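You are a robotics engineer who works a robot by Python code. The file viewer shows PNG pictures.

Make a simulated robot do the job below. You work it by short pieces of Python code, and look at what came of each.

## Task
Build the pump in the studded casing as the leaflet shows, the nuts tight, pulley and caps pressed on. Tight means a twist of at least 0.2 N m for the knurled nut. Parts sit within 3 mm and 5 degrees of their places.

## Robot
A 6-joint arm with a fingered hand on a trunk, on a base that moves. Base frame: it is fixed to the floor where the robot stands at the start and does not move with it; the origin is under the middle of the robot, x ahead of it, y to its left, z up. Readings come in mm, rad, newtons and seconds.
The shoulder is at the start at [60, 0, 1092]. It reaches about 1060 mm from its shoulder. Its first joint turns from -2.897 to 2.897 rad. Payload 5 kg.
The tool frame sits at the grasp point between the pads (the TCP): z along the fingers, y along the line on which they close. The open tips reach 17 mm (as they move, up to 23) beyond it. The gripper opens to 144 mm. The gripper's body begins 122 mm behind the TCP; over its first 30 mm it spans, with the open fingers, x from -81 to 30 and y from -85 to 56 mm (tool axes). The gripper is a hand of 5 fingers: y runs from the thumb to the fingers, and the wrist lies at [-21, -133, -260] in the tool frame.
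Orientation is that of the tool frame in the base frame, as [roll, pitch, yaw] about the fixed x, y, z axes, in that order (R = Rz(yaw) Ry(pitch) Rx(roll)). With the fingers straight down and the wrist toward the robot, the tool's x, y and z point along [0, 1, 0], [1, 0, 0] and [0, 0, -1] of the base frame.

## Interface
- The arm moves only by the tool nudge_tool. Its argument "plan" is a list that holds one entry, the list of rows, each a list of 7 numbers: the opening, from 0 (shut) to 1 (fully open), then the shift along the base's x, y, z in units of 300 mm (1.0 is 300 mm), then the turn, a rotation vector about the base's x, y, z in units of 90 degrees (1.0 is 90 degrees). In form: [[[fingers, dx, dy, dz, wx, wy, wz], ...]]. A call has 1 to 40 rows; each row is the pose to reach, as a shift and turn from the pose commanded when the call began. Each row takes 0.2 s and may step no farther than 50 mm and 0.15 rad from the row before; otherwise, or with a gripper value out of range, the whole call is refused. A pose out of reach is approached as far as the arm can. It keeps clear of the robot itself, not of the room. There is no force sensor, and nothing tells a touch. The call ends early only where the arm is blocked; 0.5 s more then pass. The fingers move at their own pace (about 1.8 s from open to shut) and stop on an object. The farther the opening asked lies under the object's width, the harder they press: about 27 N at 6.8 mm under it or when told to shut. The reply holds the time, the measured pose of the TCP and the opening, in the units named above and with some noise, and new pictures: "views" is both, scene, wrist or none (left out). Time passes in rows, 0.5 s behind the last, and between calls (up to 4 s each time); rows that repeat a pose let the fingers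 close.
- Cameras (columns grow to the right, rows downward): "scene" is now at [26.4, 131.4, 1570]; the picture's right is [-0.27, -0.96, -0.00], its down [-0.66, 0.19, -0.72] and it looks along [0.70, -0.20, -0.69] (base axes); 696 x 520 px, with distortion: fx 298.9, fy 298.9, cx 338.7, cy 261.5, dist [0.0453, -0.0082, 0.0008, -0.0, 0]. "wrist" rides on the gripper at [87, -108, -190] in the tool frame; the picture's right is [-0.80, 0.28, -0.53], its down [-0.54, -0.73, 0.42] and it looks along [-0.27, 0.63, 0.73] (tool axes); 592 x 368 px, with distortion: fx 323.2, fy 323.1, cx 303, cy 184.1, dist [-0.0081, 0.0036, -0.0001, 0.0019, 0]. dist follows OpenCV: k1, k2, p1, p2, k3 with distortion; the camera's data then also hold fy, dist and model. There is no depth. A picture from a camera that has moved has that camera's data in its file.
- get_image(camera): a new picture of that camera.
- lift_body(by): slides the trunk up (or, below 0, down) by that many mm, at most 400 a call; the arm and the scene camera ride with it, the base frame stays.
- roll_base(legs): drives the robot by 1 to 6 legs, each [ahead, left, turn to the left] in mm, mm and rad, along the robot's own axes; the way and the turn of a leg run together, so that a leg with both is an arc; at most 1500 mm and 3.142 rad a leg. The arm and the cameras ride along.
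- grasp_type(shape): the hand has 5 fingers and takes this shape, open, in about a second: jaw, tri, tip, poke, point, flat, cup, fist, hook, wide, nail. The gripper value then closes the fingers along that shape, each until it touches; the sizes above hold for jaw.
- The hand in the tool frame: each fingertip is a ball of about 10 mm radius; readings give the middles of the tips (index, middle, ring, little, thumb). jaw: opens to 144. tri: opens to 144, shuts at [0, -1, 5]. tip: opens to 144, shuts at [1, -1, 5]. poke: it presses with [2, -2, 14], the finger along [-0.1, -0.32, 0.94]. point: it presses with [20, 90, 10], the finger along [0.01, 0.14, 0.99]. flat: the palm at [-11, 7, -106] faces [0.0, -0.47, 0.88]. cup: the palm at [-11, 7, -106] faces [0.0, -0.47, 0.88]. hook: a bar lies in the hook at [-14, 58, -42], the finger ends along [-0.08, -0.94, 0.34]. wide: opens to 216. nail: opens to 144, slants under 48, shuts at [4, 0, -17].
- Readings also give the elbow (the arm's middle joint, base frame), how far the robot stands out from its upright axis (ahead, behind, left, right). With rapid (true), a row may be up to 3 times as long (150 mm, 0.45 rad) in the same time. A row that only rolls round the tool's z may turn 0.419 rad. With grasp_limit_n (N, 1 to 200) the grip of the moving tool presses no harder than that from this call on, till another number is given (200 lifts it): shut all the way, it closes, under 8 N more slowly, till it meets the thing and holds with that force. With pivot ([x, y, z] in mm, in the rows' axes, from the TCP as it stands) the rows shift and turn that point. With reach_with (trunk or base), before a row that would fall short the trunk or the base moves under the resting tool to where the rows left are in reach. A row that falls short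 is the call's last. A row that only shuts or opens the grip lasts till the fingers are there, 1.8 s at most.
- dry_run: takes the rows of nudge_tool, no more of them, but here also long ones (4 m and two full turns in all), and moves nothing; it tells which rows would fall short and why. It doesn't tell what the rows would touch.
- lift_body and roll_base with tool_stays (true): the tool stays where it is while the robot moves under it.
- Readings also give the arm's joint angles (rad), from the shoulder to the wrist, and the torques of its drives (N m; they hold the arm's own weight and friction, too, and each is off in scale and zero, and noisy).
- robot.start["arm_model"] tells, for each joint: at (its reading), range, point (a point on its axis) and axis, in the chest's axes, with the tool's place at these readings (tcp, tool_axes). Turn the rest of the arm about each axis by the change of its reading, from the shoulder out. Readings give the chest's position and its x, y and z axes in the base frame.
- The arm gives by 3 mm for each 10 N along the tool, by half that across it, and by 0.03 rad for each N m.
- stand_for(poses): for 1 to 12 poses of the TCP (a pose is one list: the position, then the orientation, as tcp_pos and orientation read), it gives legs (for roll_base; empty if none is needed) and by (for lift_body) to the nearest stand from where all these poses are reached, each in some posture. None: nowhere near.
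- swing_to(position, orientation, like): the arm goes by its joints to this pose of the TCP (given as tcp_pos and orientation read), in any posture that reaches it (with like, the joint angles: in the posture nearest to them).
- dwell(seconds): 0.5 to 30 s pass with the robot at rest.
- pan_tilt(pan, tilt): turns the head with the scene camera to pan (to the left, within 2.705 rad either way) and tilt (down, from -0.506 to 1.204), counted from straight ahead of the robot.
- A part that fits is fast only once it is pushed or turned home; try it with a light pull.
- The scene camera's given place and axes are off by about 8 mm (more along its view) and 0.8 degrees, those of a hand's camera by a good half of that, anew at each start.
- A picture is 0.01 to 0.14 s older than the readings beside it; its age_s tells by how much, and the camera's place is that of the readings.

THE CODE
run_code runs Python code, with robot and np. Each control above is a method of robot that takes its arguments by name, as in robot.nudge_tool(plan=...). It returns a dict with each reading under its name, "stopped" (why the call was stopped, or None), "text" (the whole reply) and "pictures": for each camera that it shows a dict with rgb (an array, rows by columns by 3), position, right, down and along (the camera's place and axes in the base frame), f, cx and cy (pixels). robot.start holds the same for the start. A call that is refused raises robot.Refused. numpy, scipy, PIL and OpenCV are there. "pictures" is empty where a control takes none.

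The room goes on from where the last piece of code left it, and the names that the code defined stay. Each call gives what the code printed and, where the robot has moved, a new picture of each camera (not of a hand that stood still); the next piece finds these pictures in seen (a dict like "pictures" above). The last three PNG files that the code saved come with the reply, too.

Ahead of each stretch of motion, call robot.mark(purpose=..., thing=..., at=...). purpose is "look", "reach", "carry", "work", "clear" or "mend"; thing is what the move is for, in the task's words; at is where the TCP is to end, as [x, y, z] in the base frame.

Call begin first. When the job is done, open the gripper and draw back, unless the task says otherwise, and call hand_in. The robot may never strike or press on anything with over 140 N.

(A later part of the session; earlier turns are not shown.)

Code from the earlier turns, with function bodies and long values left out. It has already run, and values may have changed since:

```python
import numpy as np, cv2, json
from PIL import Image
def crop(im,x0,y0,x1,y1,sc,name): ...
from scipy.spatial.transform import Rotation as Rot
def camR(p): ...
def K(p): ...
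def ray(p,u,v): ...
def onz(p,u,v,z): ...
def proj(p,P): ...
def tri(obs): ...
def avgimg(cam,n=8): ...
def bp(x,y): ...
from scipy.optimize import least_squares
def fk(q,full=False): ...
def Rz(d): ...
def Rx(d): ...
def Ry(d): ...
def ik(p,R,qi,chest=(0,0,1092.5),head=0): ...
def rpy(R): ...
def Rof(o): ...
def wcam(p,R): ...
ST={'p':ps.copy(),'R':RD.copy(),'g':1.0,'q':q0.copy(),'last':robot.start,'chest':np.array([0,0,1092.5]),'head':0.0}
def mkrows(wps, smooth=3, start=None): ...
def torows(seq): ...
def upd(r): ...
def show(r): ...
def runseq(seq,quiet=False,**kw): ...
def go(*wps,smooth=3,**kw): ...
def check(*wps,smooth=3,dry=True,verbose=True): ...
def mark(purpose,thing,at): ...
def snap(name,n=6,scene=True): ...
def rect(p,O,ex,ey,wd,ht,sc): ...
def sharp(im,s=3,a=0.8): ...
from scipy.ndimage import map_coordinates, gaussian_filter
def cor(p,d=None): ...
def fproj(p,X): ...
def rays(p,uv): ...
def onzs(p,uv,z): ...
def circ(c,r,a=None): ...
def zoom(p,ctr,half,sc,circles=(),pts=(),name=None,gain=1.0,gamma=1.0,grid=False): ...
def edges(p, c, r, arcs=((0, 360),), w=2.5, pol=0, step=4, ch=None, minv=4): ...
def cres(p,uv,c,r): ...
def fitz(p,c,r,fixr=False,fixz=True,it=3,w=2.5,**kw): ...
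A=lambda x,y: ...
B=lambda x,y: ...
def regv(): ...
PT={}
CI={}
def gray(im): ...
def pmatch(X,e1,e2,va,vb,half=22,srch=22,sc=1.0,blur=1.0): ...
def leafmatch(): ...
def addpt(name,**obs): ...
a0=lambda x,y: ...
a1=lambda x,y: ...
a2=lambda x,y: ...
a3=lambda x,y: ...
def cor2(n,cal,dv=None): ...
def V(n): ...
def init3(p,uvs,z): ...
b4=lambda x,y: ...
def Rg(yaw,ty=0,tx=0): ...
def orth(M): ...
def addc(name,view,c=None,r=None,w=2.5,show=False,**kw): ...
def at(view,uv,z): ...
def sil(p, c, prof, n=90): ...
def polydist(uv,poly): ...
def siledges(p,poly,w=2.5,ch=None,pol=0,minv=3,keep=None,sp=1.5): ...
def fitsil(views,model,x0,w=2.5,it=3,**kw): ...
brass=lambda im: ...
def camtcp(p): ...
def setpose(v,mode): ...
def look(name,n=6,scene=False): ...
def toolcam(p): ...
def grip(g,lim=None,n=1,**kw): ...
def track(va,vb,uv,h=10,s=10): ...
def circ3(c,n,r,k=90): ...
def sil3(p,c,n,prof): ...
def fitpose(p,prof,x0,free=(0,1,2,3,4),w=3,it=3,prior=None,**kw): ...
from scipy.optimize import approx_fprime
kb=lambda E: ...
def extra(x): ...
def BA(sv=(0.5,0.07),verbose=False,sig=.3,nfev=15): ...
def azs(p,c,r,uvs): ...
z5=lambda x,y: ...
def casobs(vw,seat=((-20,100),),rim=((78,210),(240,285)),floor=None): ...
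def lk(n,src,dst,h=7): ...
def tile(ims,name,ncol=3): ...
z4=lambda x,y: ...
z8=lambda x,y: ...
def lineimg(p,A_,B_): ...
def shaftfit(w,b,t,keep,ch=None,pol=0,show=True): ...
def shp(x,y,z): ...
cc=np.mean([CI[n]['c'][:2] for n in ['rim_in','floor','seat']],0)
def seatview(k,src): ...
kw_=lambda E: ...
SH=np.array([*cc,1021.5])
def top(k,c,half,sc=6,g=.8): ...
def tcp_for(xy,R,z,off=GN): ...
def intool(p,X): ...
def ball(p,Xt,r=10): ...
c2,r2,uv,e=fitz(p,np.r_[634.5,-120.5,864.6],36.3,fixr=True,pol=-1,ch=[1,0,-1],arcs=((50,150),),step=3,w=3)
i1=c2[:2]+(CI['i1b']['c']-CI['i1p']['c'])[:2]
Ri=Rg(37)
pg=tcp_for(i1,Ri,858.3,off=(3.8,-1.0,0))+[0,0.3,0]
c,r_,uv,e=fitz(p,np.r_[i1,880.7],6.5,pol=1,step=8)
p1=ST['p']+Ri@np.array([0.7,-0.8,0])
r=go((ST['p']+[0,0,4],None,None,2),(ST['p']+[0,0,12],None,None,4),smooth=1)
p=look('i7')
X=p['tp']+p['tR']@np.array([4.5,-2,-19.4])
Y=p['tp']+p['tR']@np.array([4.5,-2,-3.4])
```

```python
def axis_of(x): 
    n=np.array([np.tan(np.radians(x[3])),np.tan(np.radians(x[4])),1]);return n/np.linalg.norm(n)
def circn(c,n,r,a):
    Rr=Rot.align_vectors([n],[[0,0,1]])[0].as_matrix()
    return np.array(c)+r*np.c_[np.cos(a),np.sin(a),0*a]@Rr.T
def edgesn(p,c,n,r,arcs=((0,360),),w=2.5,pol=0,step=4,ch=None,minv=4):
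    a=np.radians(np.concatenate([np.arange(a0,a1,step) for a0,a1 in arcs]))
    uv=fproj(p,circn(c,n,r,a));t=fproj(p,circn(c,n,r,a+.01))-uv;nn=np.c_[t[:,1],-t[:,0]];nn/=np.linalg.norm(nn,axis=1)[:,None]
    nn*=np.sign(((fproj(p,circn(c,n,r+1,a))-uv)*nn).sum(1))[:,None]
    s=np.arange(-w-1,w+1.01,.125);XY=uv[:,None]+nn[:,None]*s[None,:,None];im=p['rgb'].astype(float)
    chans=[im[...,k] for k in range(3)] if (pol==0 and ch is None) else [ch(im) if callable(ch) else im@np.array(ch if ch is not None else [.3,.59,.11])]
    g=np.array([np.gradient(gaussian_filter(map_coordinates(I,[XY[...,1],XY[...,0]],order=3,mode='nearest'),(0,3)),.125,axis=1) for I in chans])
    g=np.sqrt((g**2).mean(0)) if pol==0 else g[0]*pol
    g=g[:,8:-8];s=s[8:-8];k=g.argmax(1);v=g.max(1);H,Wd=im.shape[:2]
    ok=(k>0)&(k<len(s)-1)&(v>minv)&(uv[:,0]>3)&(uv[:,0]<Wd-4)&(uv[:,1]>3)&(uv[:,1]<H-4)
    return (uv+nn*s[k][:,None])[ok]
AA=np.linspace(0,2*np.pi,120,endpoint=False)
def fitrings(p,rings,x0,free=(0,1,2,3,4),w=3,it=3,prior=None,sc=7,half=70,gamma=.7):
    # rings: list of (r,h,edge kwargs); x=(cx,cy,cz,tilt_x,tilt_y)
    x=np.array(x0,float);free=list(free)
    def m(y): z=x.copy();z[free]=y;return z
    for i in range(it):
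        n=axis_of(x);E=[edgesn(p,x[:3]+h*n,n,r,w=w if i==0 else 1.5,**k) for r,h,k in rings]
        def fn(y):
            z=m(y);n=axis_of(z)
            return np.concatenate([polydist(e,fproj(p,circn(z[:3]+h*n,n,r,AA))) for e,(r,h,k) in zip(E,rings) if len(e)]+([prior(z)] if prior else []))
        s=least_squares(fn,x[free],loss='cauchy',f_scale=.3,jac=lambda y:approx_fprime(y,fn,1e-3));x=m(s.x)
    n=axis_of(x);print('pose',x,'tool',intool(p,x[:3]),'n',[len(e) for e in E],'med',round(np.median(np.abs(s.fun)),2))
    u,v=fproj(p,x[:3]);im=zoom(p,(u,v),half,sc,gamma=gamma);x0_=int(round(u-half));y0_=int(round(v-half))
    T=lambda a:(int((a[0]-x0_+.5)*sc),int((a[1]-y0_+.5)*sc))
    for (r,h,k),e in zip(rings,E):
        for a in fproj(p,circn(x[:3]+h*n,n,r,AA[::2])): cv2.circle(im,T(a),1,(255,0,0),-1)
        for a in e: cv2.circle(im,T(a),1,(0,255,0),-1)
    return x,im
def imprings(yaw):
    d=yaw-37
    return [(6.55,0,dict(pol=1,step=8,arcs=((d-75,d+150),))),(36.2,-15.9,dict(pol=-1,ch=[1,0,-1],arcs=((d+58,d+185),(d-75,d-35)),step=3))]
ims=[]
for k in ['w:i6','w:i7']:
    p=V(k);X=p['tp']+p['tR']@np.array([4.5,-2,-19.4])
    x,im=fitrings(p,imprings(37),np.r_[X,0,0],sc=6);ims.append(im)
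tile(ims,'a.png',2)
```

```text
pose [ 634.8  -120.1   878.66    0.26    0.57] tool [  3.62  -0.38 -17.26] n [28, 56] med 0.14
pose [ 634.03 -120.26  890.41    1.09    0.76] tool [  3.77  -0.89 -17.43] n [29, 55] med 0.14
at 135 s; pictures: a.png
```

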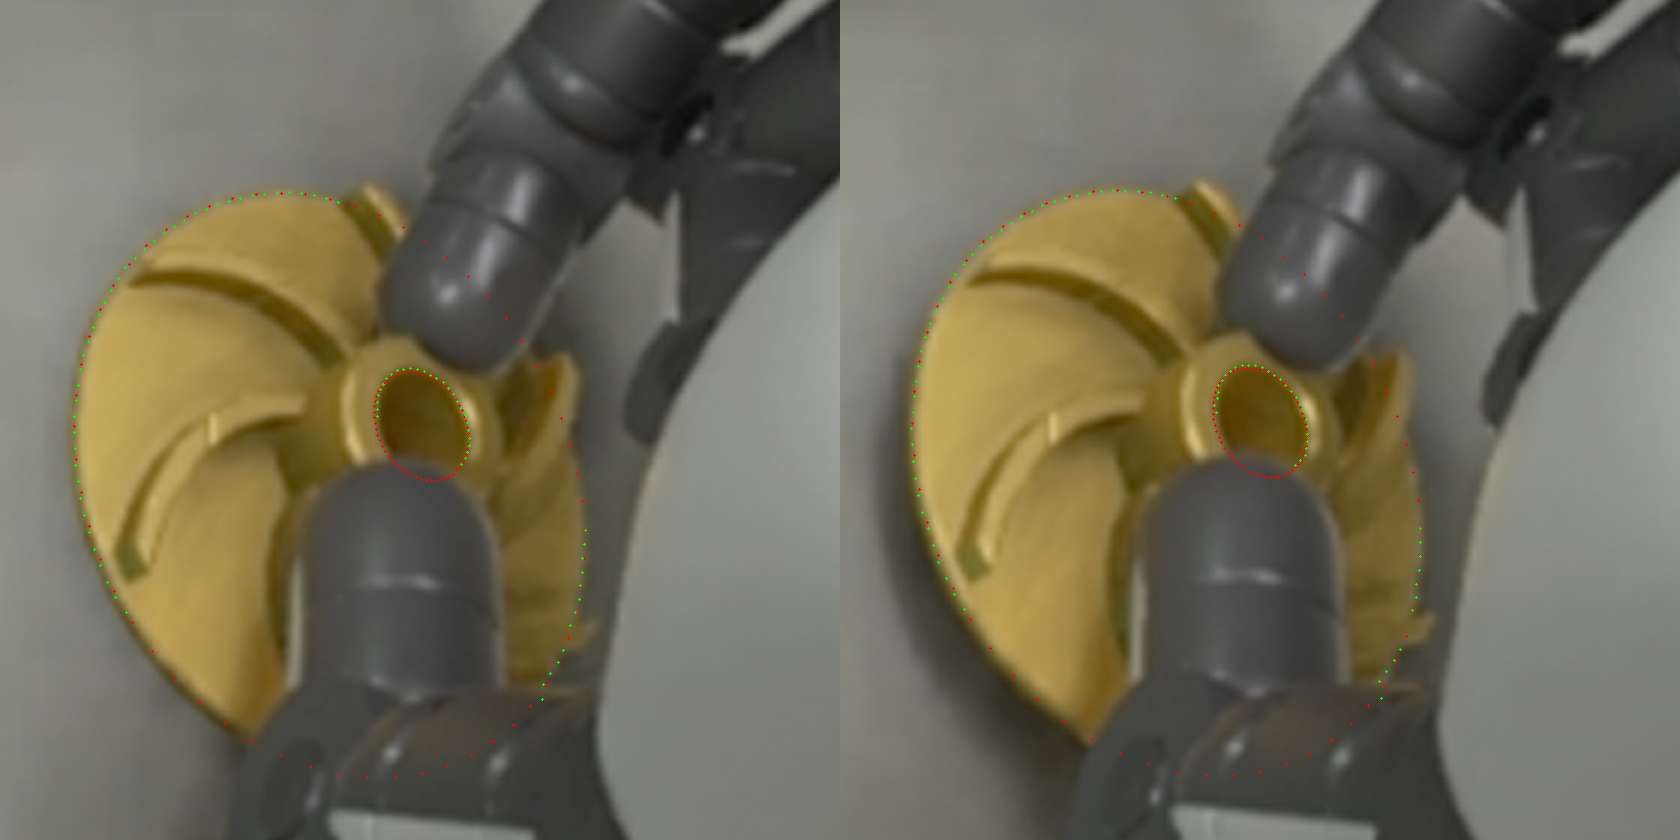

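```python
print(SH,cc)
GI=np.array([4.6,-2.0,-19.1]); R60=Rg(60)
ph=tcp_for(SH[:2],R60,1031.5,off=GI); print(ph)
wps=[(ST['p']+[0,0,30],None,None,10),([642,-112,985],Rg(45),None,26),([655,-60,1038],Rg(53),None,28),(ph+[0,-15,7],R60,None,28),(ph,None,None,10)]
check(*wps,smooth=4)
```

```text
[ 669.68   48.32 1021.5 ] [669.68  48.32]
[ 674.67   47.15 1031.5 ]
rows 19 maxerr 0.0 qend [ 0.14  0.4   0.    1.54  0.36  1.23 -1.84] min|q6| 0.84 maxdq [0.04 0.02 0.   0.04 0.05 0.06 0.02]
every row is in reach
fingertips at the last pose, as now bent (base frame): [[678.0, 64.0, 1047.0], [683.0, 39.0, 1114.0], [702.0, 25.0, 1124.0], [715.0, 15.0, 1131.0], [662.0, 32.0, 1049.0]]
at 135 s; pictures: scene, wrist
```

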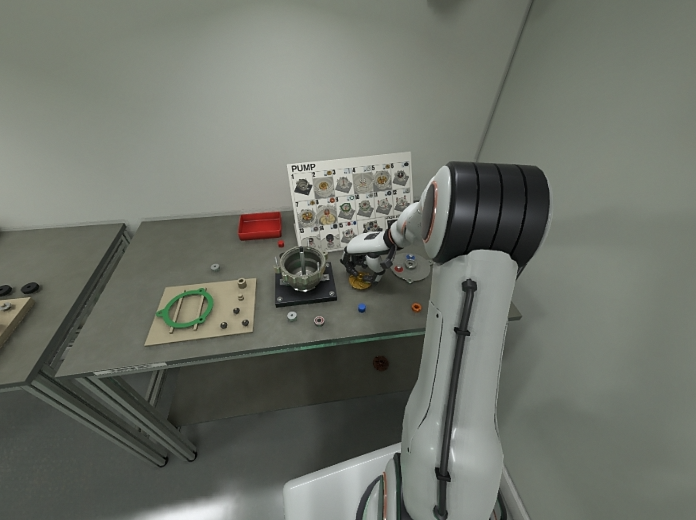

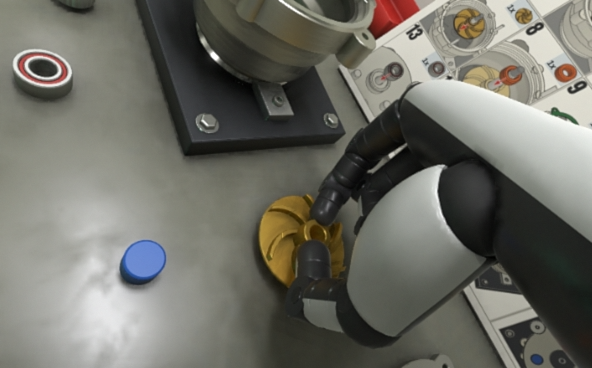

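```python
wps=[(ST['p']+[0,0,30],None,None,10),([642,-112,985],Rg(45),None,26),([658,-62,1036],Rg(55),None,28),(ph+[-5,-52,5],R60,None,28)]
r=go(*wps,smooth=4); print(r['fingertips'])
p=look('i8')
X=p['tp']+p['tR']@GI
x,im=fitrings(p,imprings(60),np.r_[X,0,0],free=(0,1,3,4),sc=6)
tile([im,zoom(p,SH,70,6,circles=[(SH,5),(SH-[0,0,14.5],6)],gamma=.7)],'a.png',2)
```

```text
t 138.2 stop None tcp [ 671.1   -4.5 1037.3] err [1.43 0.35 0.8 ] rerr [ 0.07 -0.17 -0.17] gap 14.3 q [ 0.23  0.41  0.    1.51  0.33  1.31 -1.93] tq [  0.61 -25.34   0.3  -13.51   2.71   0.98  -0.02]
[[5.8, 16.2, -16.4], [-12.2, -2.6, -82.9], [-34.8, -6.5, -93.3], [-51.7, -8.6, -100.3], [3.5, -20.5, -18.0]]
i8 given-cmd [ 1.04 -0.2   1.42] meas-cmd [1.43 0.35 0.8 ] tips [[5.8, 16.2, -16.4], [3.5, -20.5, -18.0]]
pose [ 665.18   -4.13 1056.38    3.11   -0.26] tool [  5.    -2.16 -19.1 ] n [26, 55] med 0.27
at 138 s; pictures: scene, wrist, a.png
```

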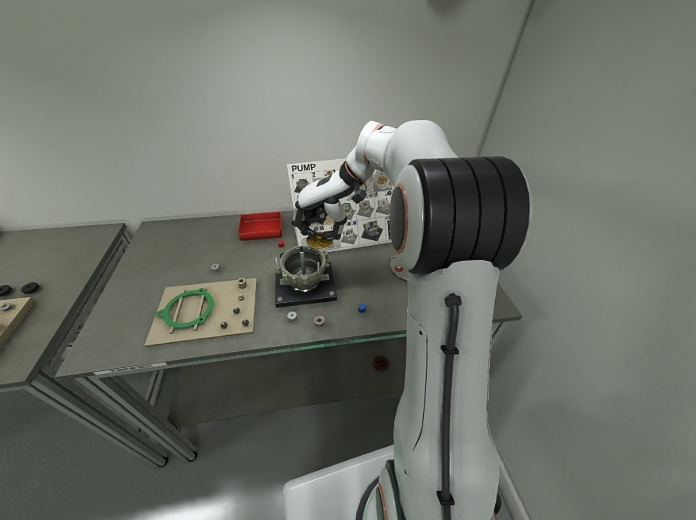

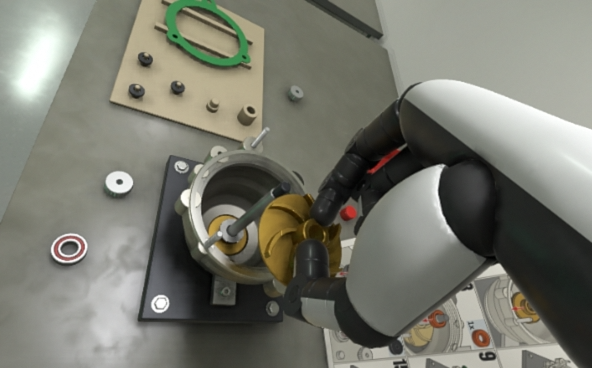

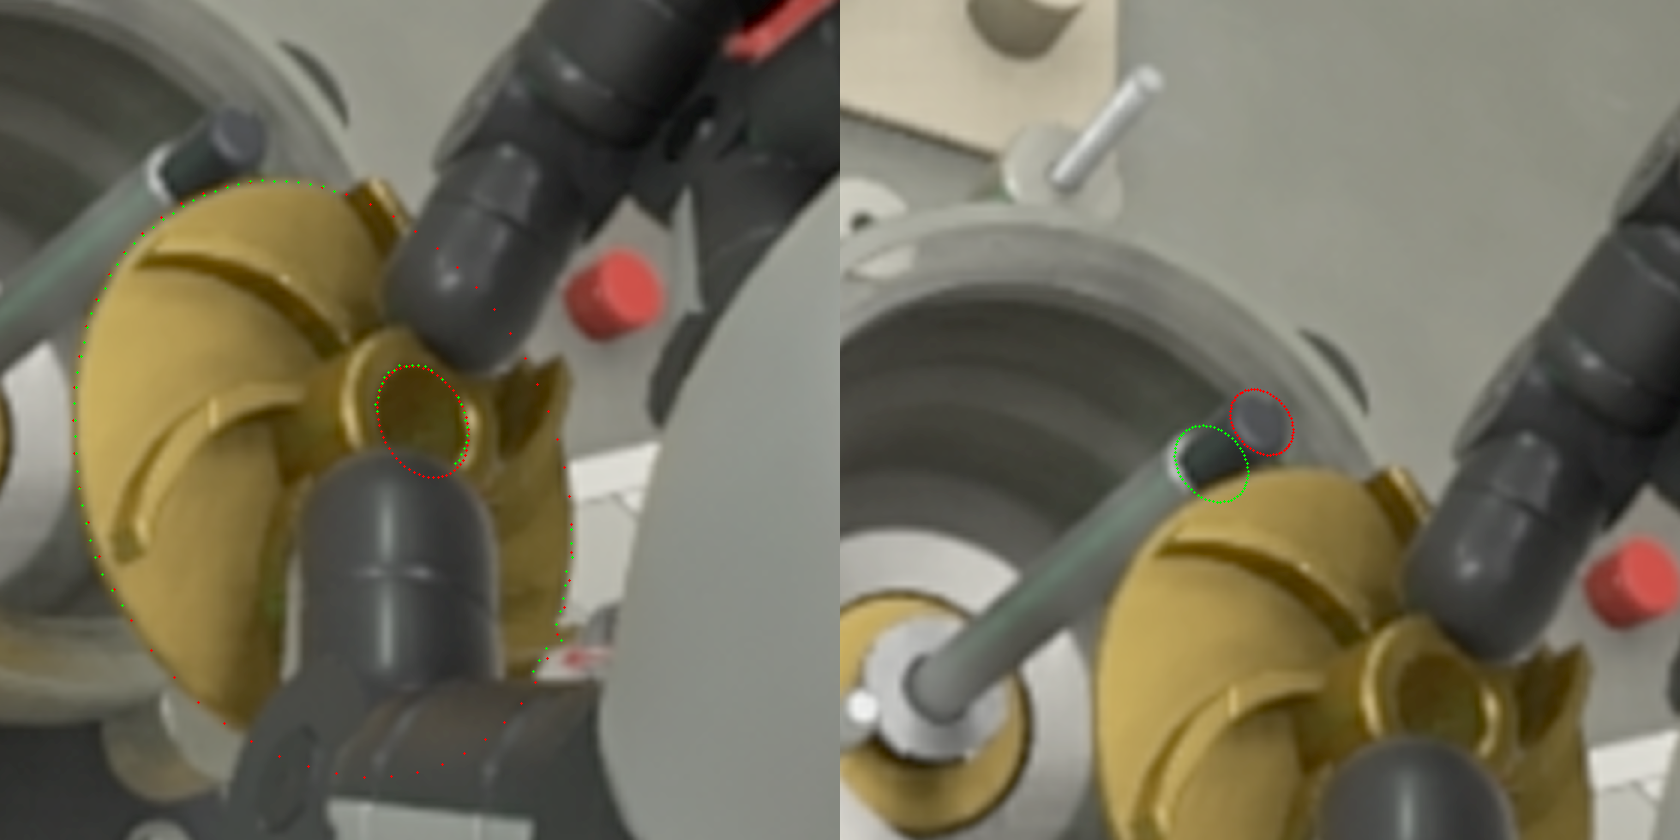

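```python
uvs=fproj(p,SH)+np.array([-2,3])/6
st=onz(p,*uvs,1021.5); 
xb=x.copy(); xb[3]*=.6; bot=x[:3]-18*axis_of(xb); print(st,bot,p['tp']-ST['p'])
d=st[:2]-bot[:2]; ph=np.r_[ST['p'][:2]+d+[0.3,0],1028]; print(ph)
r=go((ph+[0,-8,6],None,None,18),(ph+[0,0,2],None,None,8),(ph+[0,0,-14],None,None,4),smooth=2); print(r['fingertips'])
p=look('i9')
X=p['tp']+p['tR']@GI
x,im=fitrings(p,imprings(60),np.r_[X,0,0],free=(0,1,3,4),sc=6)
tile([im,zoom(p,SH,70,6,circles=[(SH,5),(SH-[0,0,14.5],6)],gamma=.6)],'a.png',2)
```

```text
[ 669.28   47.81 1021.5 ] [ 664.59   -4.05 1038.39] [0.97 0.1  0.79]
[ 674.65   47.01 1028.  ]
t 140.6 stop None tcp [ 675.4   47.1 1014.6] err [0.75 0.09 0.6 ] rerr [ 0.12 -0.2  -0.17] gap 14.0 q [ 0.14  0.41  0.    1.57  0.39  1.19 -1.86] tq [  0.57 -25.55   0.26 -13.3    2.49   1.04   0.  ]
[[5.8, 16.2, -16.4], [-12.2, -2.6, -82.9], [-34.8, -6.5, -93.3], [-51.7, -8.6, -100.3], [3.5, -20.5, -18.0]]
i9 given-cmd [ 0.44  0.39 -0.95] meas-cmd [0.75 0.09 0.6 ] tips [[5.8, 16.2, -16.4], [3.5, -20.5, -18.0]]
pose [ 669.56   47.56 1033.07    2.83   -0.3 ] tool [  4.99  -2.41 -19.1 ] n [29, 54] med 0.22
at 141 s; pictures: scene, wrist, a.png
```

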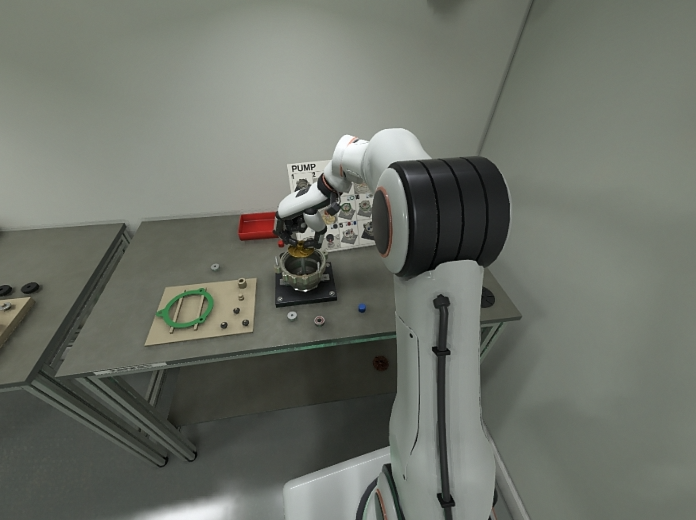

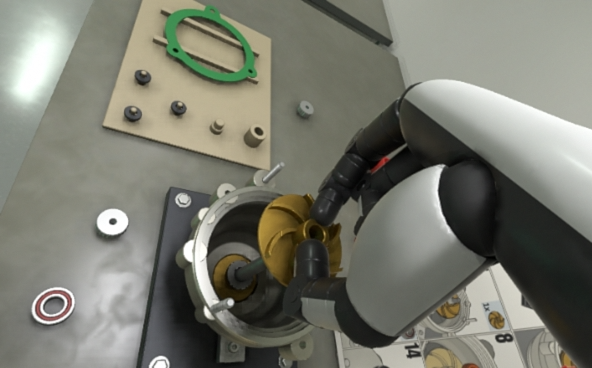

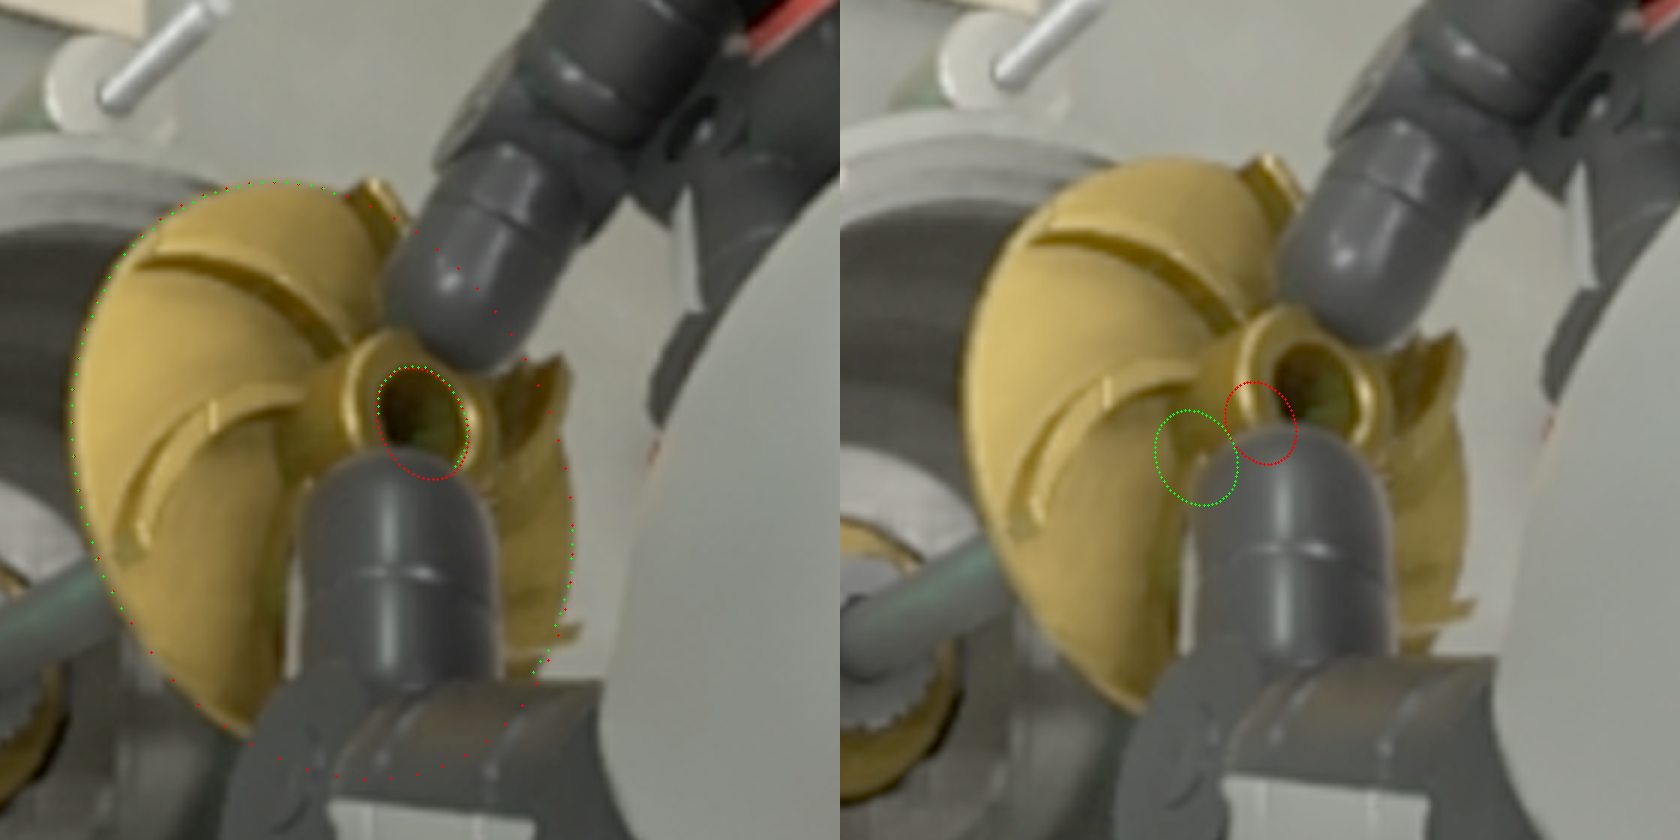

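```python
r=go((ST['p']+[0,0.2,-24],None,None,4),smooth=1); print(r['fingertips'])
p=look('i10',scene=True)
X=p['tp']+p['tR']@GI
x,im=fitrings(p,imprings(60),np.r_[X,0,0],free=(0,1,3,4),sc=6)
tile([im,zoom(V('s:i10'),SH,35,12,gamma=.6)],'a.png',2)
```

```text
t 142.3 stop None tcp [674.2  47.4 989.2] err [-0.45  0.19 -0.8 ] rerr [ 0.18 -0.1  -0.17] gap 14.0 q [ 0.14  0.43  0.    1.6   0.43  1.15 -1.88] tq [ -0.02 -25.93   0.24 -13.32   2.32   0.88   0.06]
[[5.8, 16.2, -16.4], [-12.2, -2.6, -82.9], [-34.8, -6.5, -93.3], [-51.7, -8.6, -100.3], [3.5, -20.5, -18.0]]
i10 given-cmd [ 0.09  0.32 -0.11] meas-cmd [-0.45  0.19 -0.8 ] tips [[5.8, 16.2, -16.4], [3.5, -20.5, -18.0]]
pose [ 668.98   47.78 1008.7     2.63   -0.77] tool [  4.95  -2.38 -19.1 ] n [22, 54] med 0.23
at 142 s; pictures: scene, wrist, a.png
```

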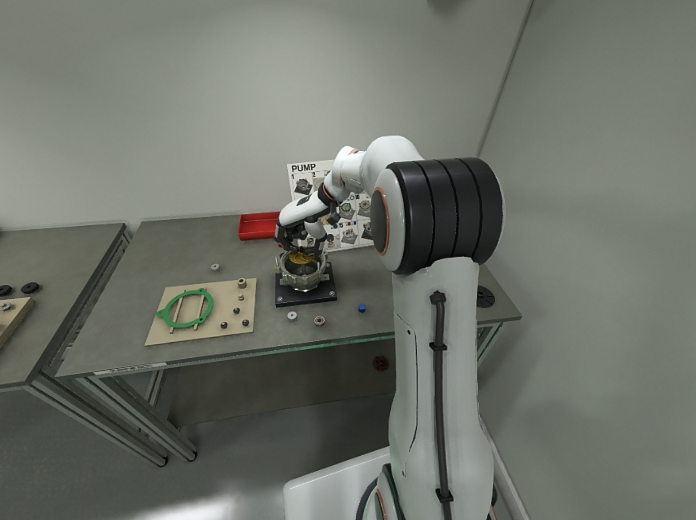

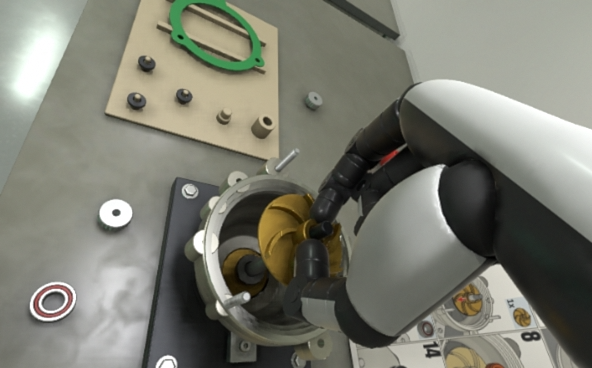

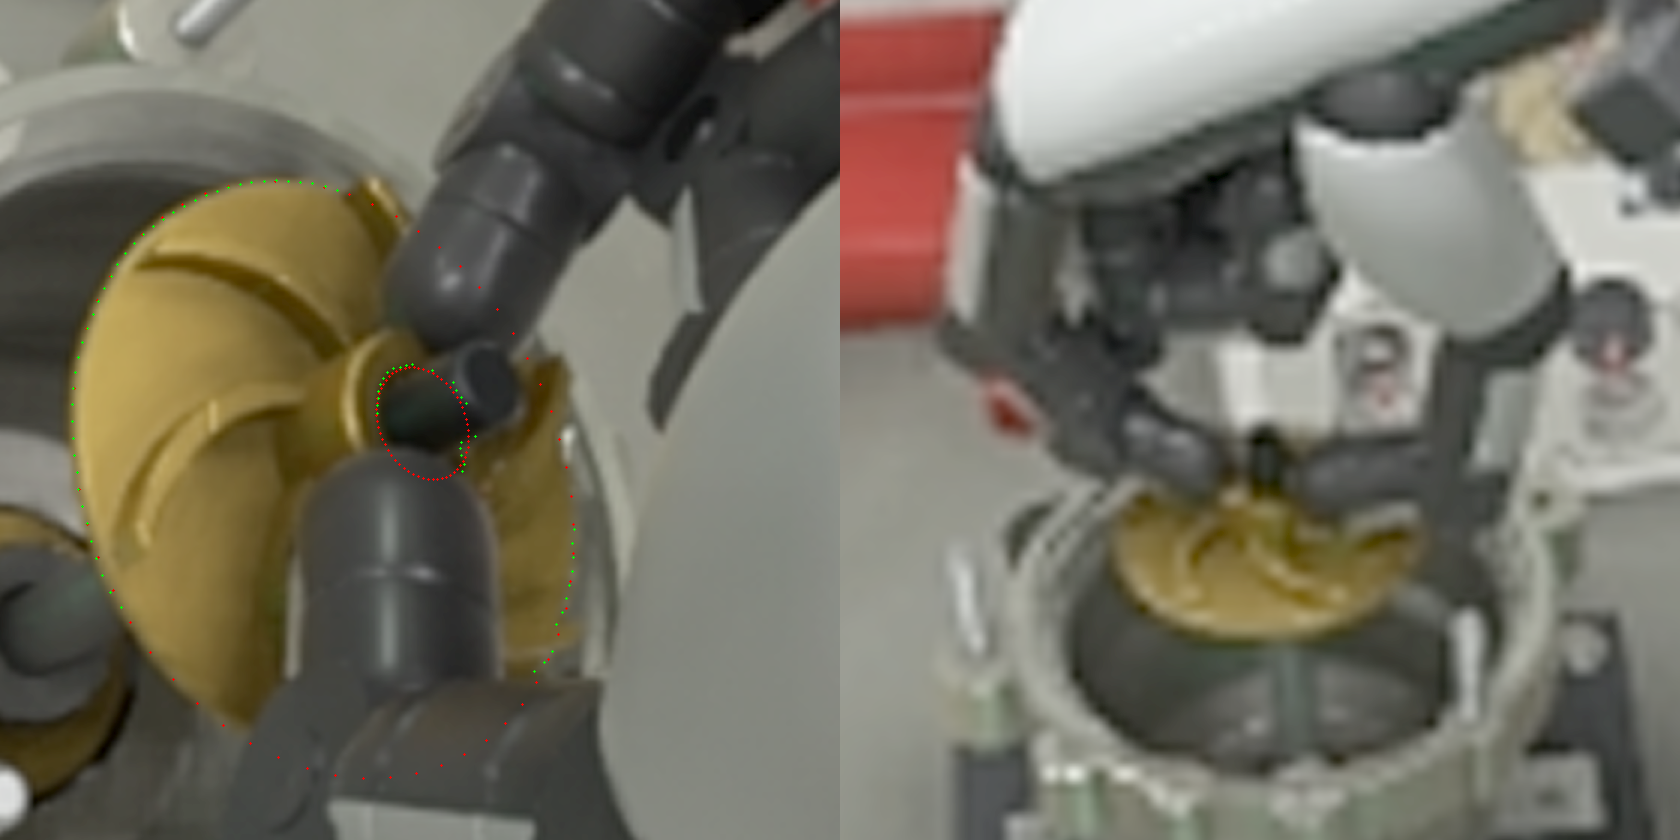

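```python
r=go((ST['p']+[0,0,-13],None,None,5),smooth=1)
mark('clear','impeller',ST['p']+[0,0,62])
r=grip(0.21,n=2)
r=go((ST['p']+[0,0,62],None,0.23,22),smooth=2); print(r['fingertips'])
p=look('i11',scene=True)
C=np.r_[cc,920]
tile([zoom(p,C,70,6,circles=[(C,10.5),(C-[0,0,15.9],36.2)],gamma=.6),zoom(V('s:i11'),C,35,12,gamma=.6)],'a.png',2)
```

```text
t 143.2 stop None tcp [674.9  46.3 977.5] err [ 0.25 -0.91  0.5 ] rerr [ 0.12 -0.2  -0.17] gap 14.0 q [ 0.14  0.45  0.    1.61  0.45  1.12 -1.9 ] tq [  0.34 -26.5    0.34 -13.25   2.39   0.92  -0.03]
t 144.6 stop None tcp [673.8  47.5 977.6] err [-0.85  0.29  0.6 ] rerr [ 0.12 -0.2  -0.17] gap 31.0 q [ 0.14  0.45  0.    1.61  0.45  1.12 -1.9 ] tq [  0.05 -25.22   0.23 -12.86   2.2    0.82   0.01]
t 145.9 stop None tcp [ 673.9   47.5 1039.5] err [-0.75  0.29  0.5 ] rerr [ 0.12 -0.2  -0.17] gap 32.6 q [ 0.14  0.39  0.    1.53  0.35  1.24 -1.83] tq [  0.86 -24.47   0.22 -13.29   2.21   0.76  -0.02]
[[2.9, 26.7, -16.0], [-12.2, -6.4, -67.1], [-35.2, -10.3, -78.9], [-52.0, -11.9, -88.2], [3.1, -28.0, -18.2]]
i11 given-cmd [0.87 0.38 1.92] meas-cmd [-0.75  0.29  0.5 ] tips [[2.9, 26.7, -16.0], [3.1, -28.0, -18.2]]
at 146 s; pictures: scene, wrist, a.png
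```

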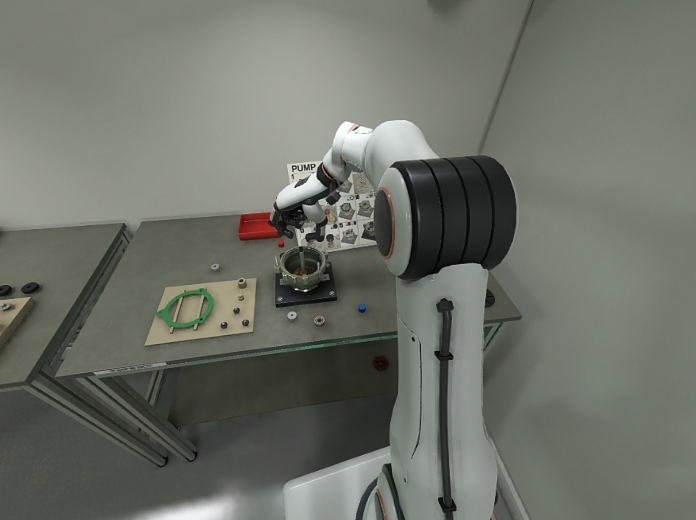

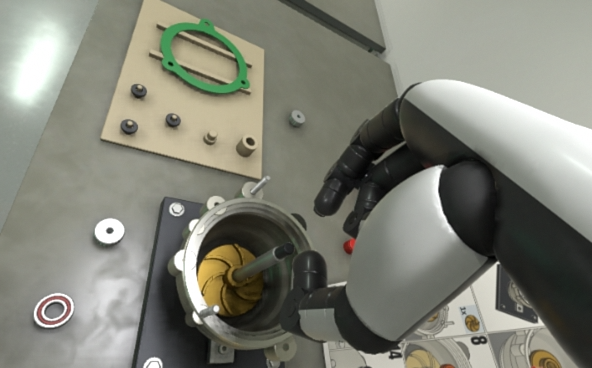

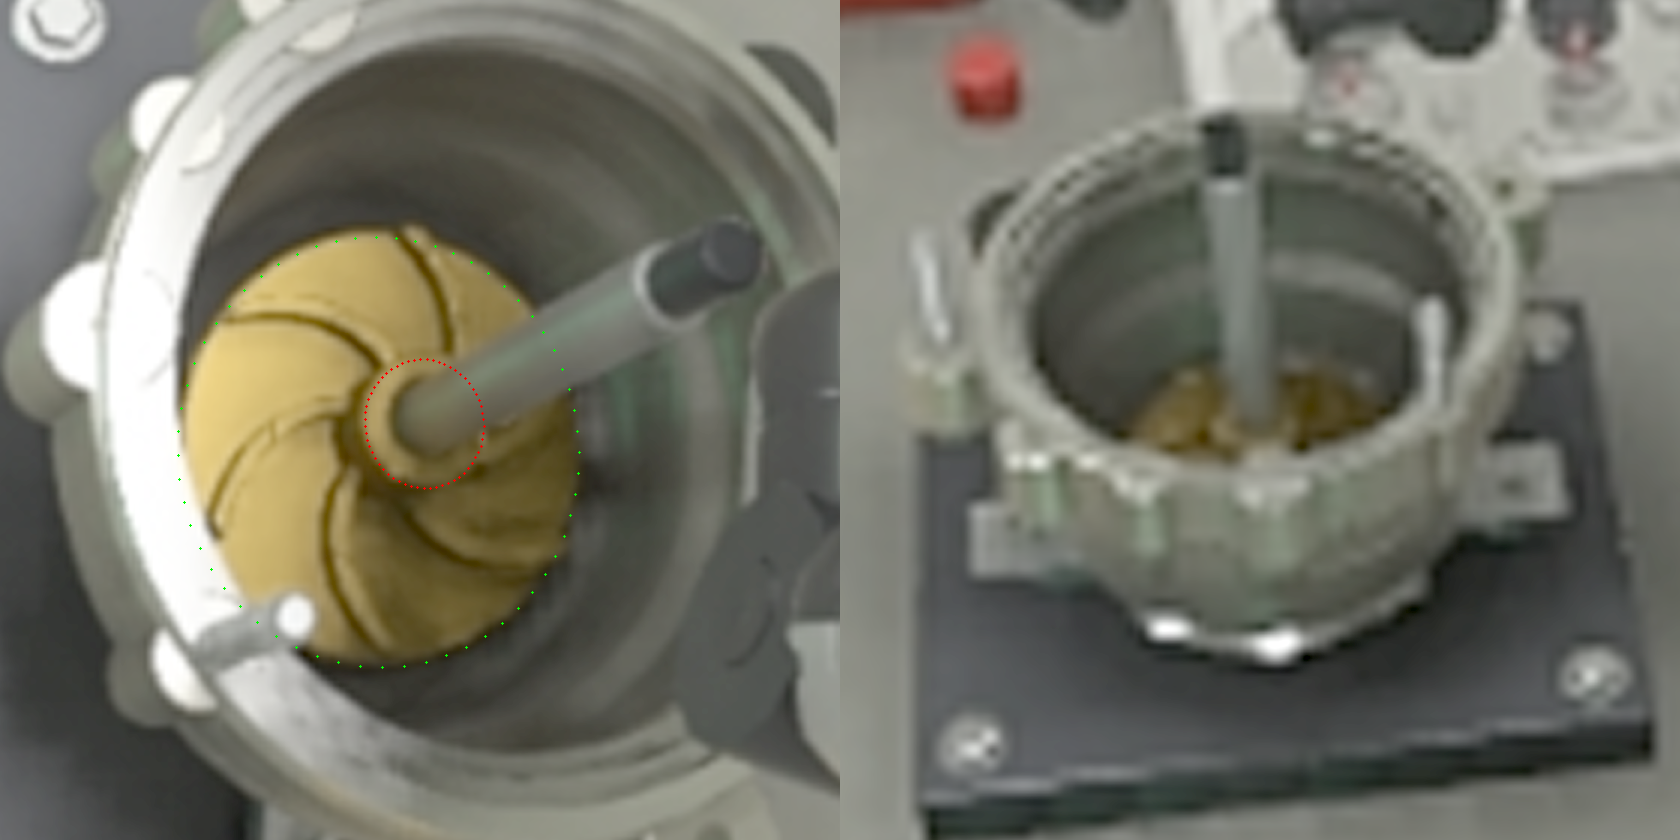

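```python
print(PT['disc']['X'],PT['disc'].get('sd'),list(PT['disc']['obs']))
Rd=Rg(0); dsc=PT['disc']['X'][:2].copy()
ph=tcp_for(dsc,Rd,925)
wps=[([640,-60,1040],Rg(48),None,45),(ph+[15,45,40],Rg(5),None,48),(ph,Rd,0.27,30)]
check(*wps)
ims=[]
for k in PT['disc']['obs']:
    ims.append(zoom(V(k),PT['disc']['X'],35,10,gamma=.6))
p=V('w:leaf1')
ims.append(cv2.resize(p['rgb'],None,fx=3,fy=3,interpolation=cv2.INTER_CUBIC))
tile(ims[:-1],'a.png',3); Image.fromarray(ims[-1]).save('b.png')
```

```text
[ 484.78 -442.79  879.1 ] [3.19 2.8  4.64] ['s:0', 'w:0']
rows 16 maxerr 0.0 qend [ 1.02  0.47  0.    1.72  0.6   0.89 -1.81] min|q6| 0.89 maxdq [0.08 0.04 0.   0.05 0.02 0.03 0.01]
every row is in reach
fingertips at the last pose, as now bent (base frame): [[512.0, -443.0, 941.0], [479.0, -458.0, 992.0], [475.0, -481.0, 1004.0], [473.0, -498.0, 1013.0], [457.0, -443.0, 943.0]]
at 146 s; pictures: scene, wrist, a.png, b.png
```

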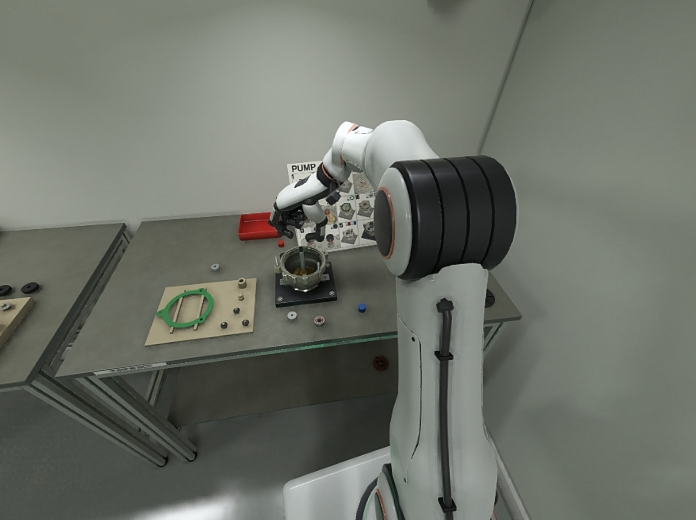

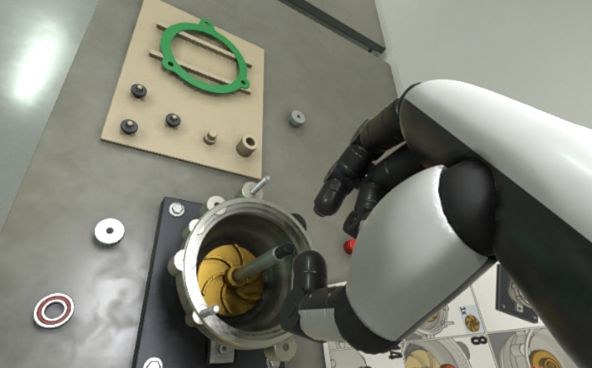

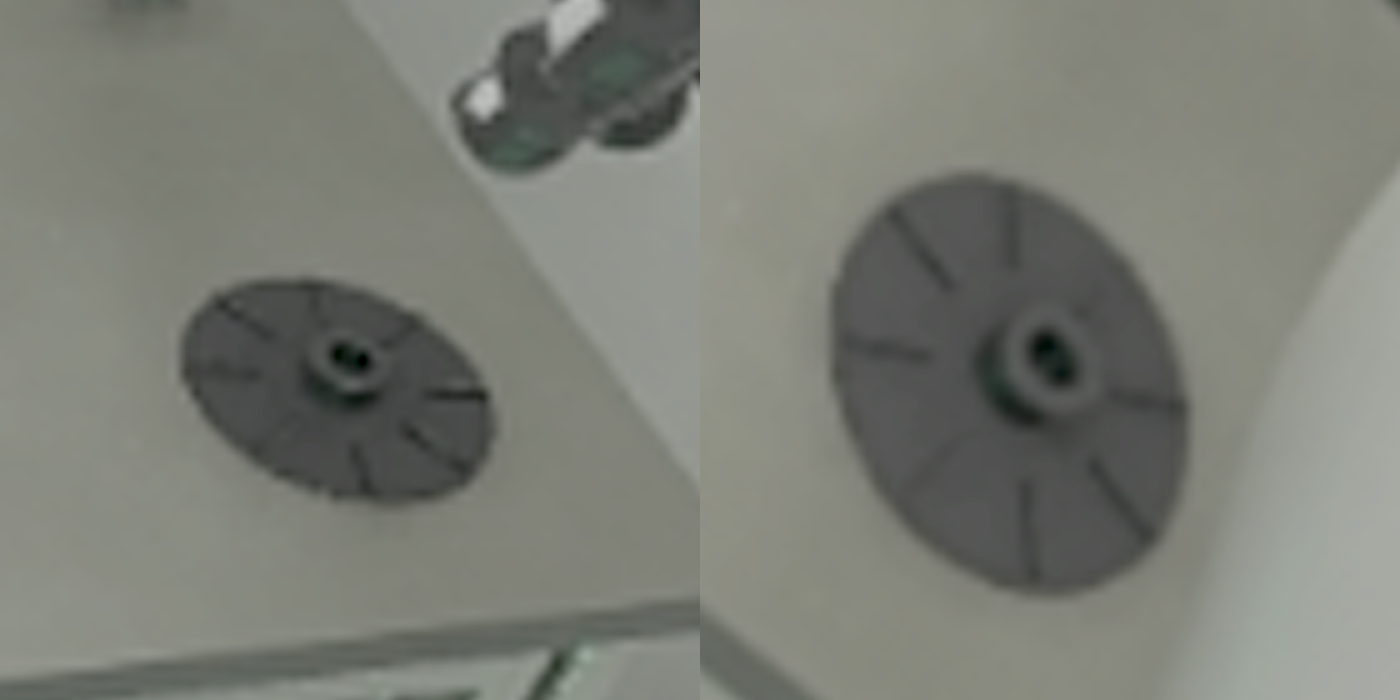

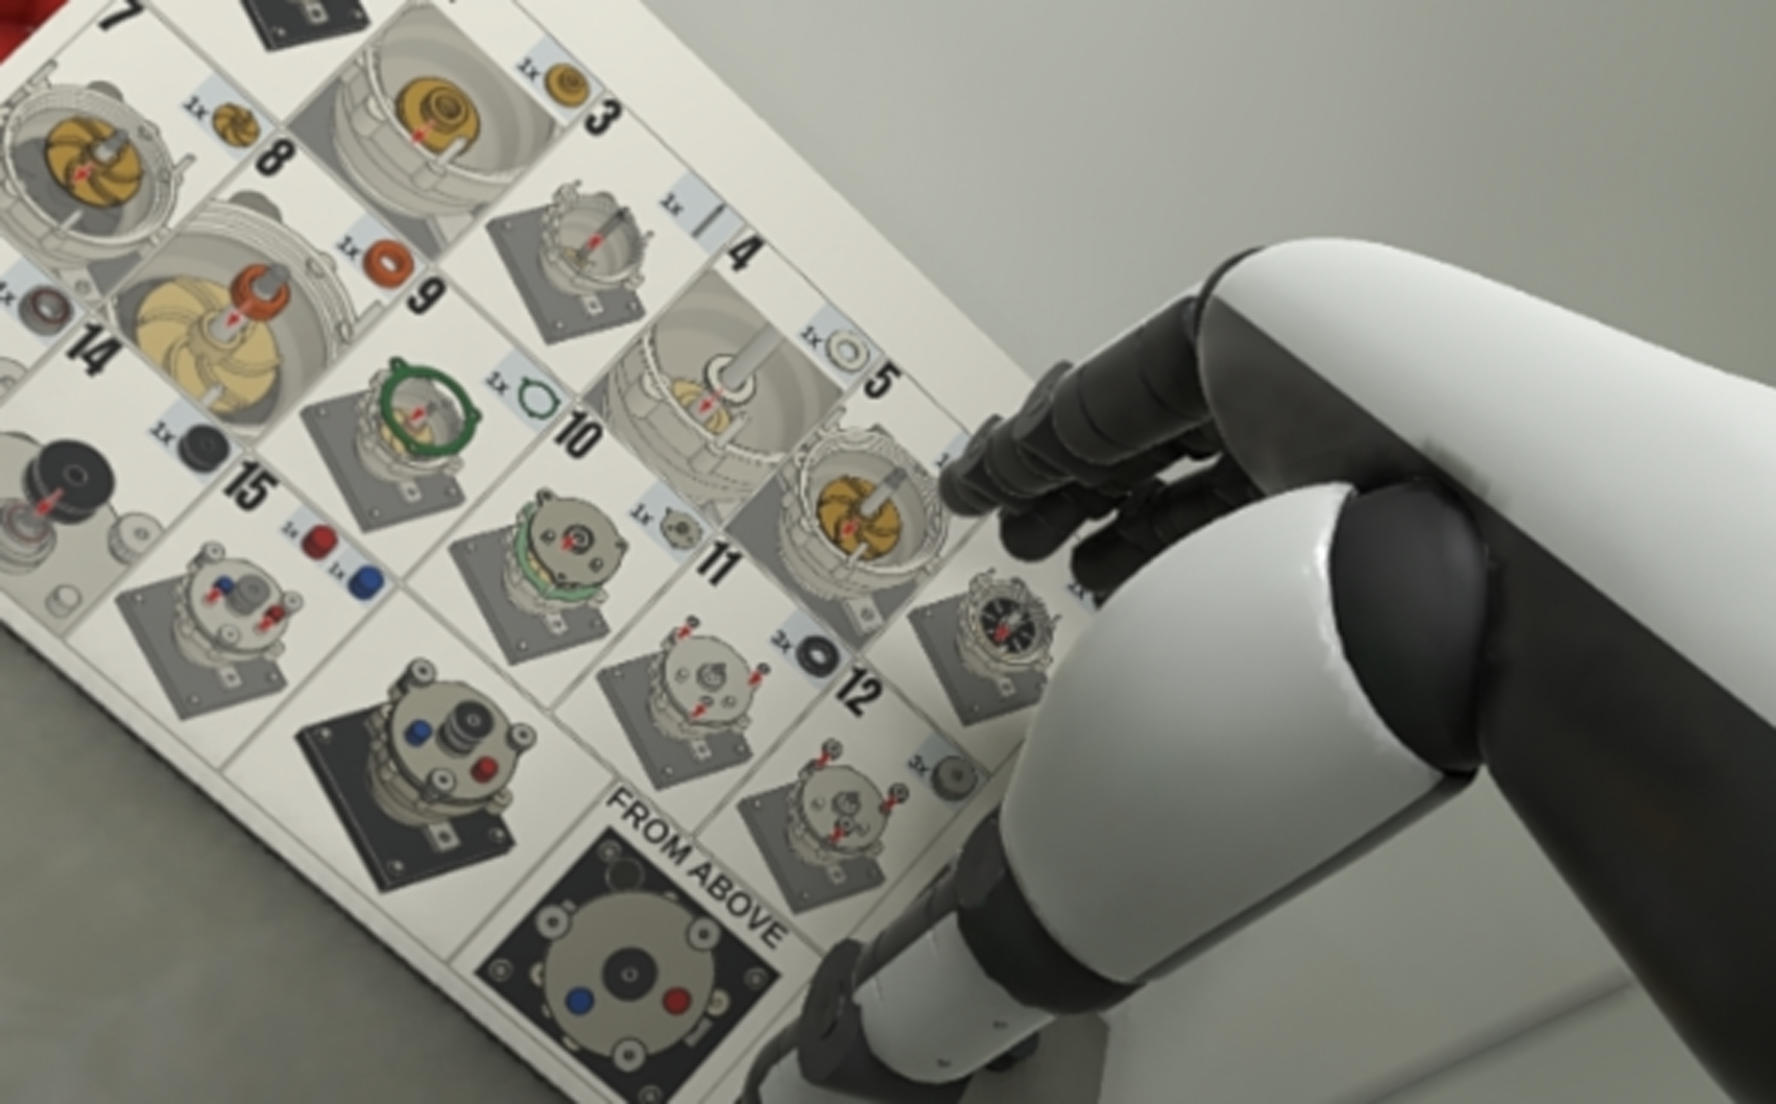

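```python
mark('reach','diffuser disc',[ph[0],ph[1],860])
ph[2]=915
wps=[([640,-60,1040],Rg(48),None,45),(ph+[15,45,45],Rg(5),None,48),(ph,Rd,0.27,30)]
r=go(*wps)
p=look('d1',scene=True)
Image.fromarray(cv2.resize(p['rgb'],None,fx=2.5,fy=2.5,interpolation=cv2.INTER_CUBIC)).save('a.png')
Image.fromarray(top('w:d1',[dsc[0],dsc[1],866],65,7,g=.55)).save('b.png')
```

```text
t 150.1 stop None tcp [ 485.2 -446.1  913.5] err [-0.18  0.29 -1.5 ] rerr [-0.11  0.15  0.07] gap 36.5 q [ 1.01  0.48  0.    1.73  0.62  0.87 -1.83] tq [  0.04 -25.4    0.33 -12.02   1.79   0.63   0.08]
d1 given-cmd [-0.36 -0.52  0.49] meas-cmd [-0.18  0.29 -1.5 ] tips [[2.6, 28.5, -16.3], [2.4, -30.3, -17.0]]
at 150 s; pictures: scene, wrist, a.png, b.png
```

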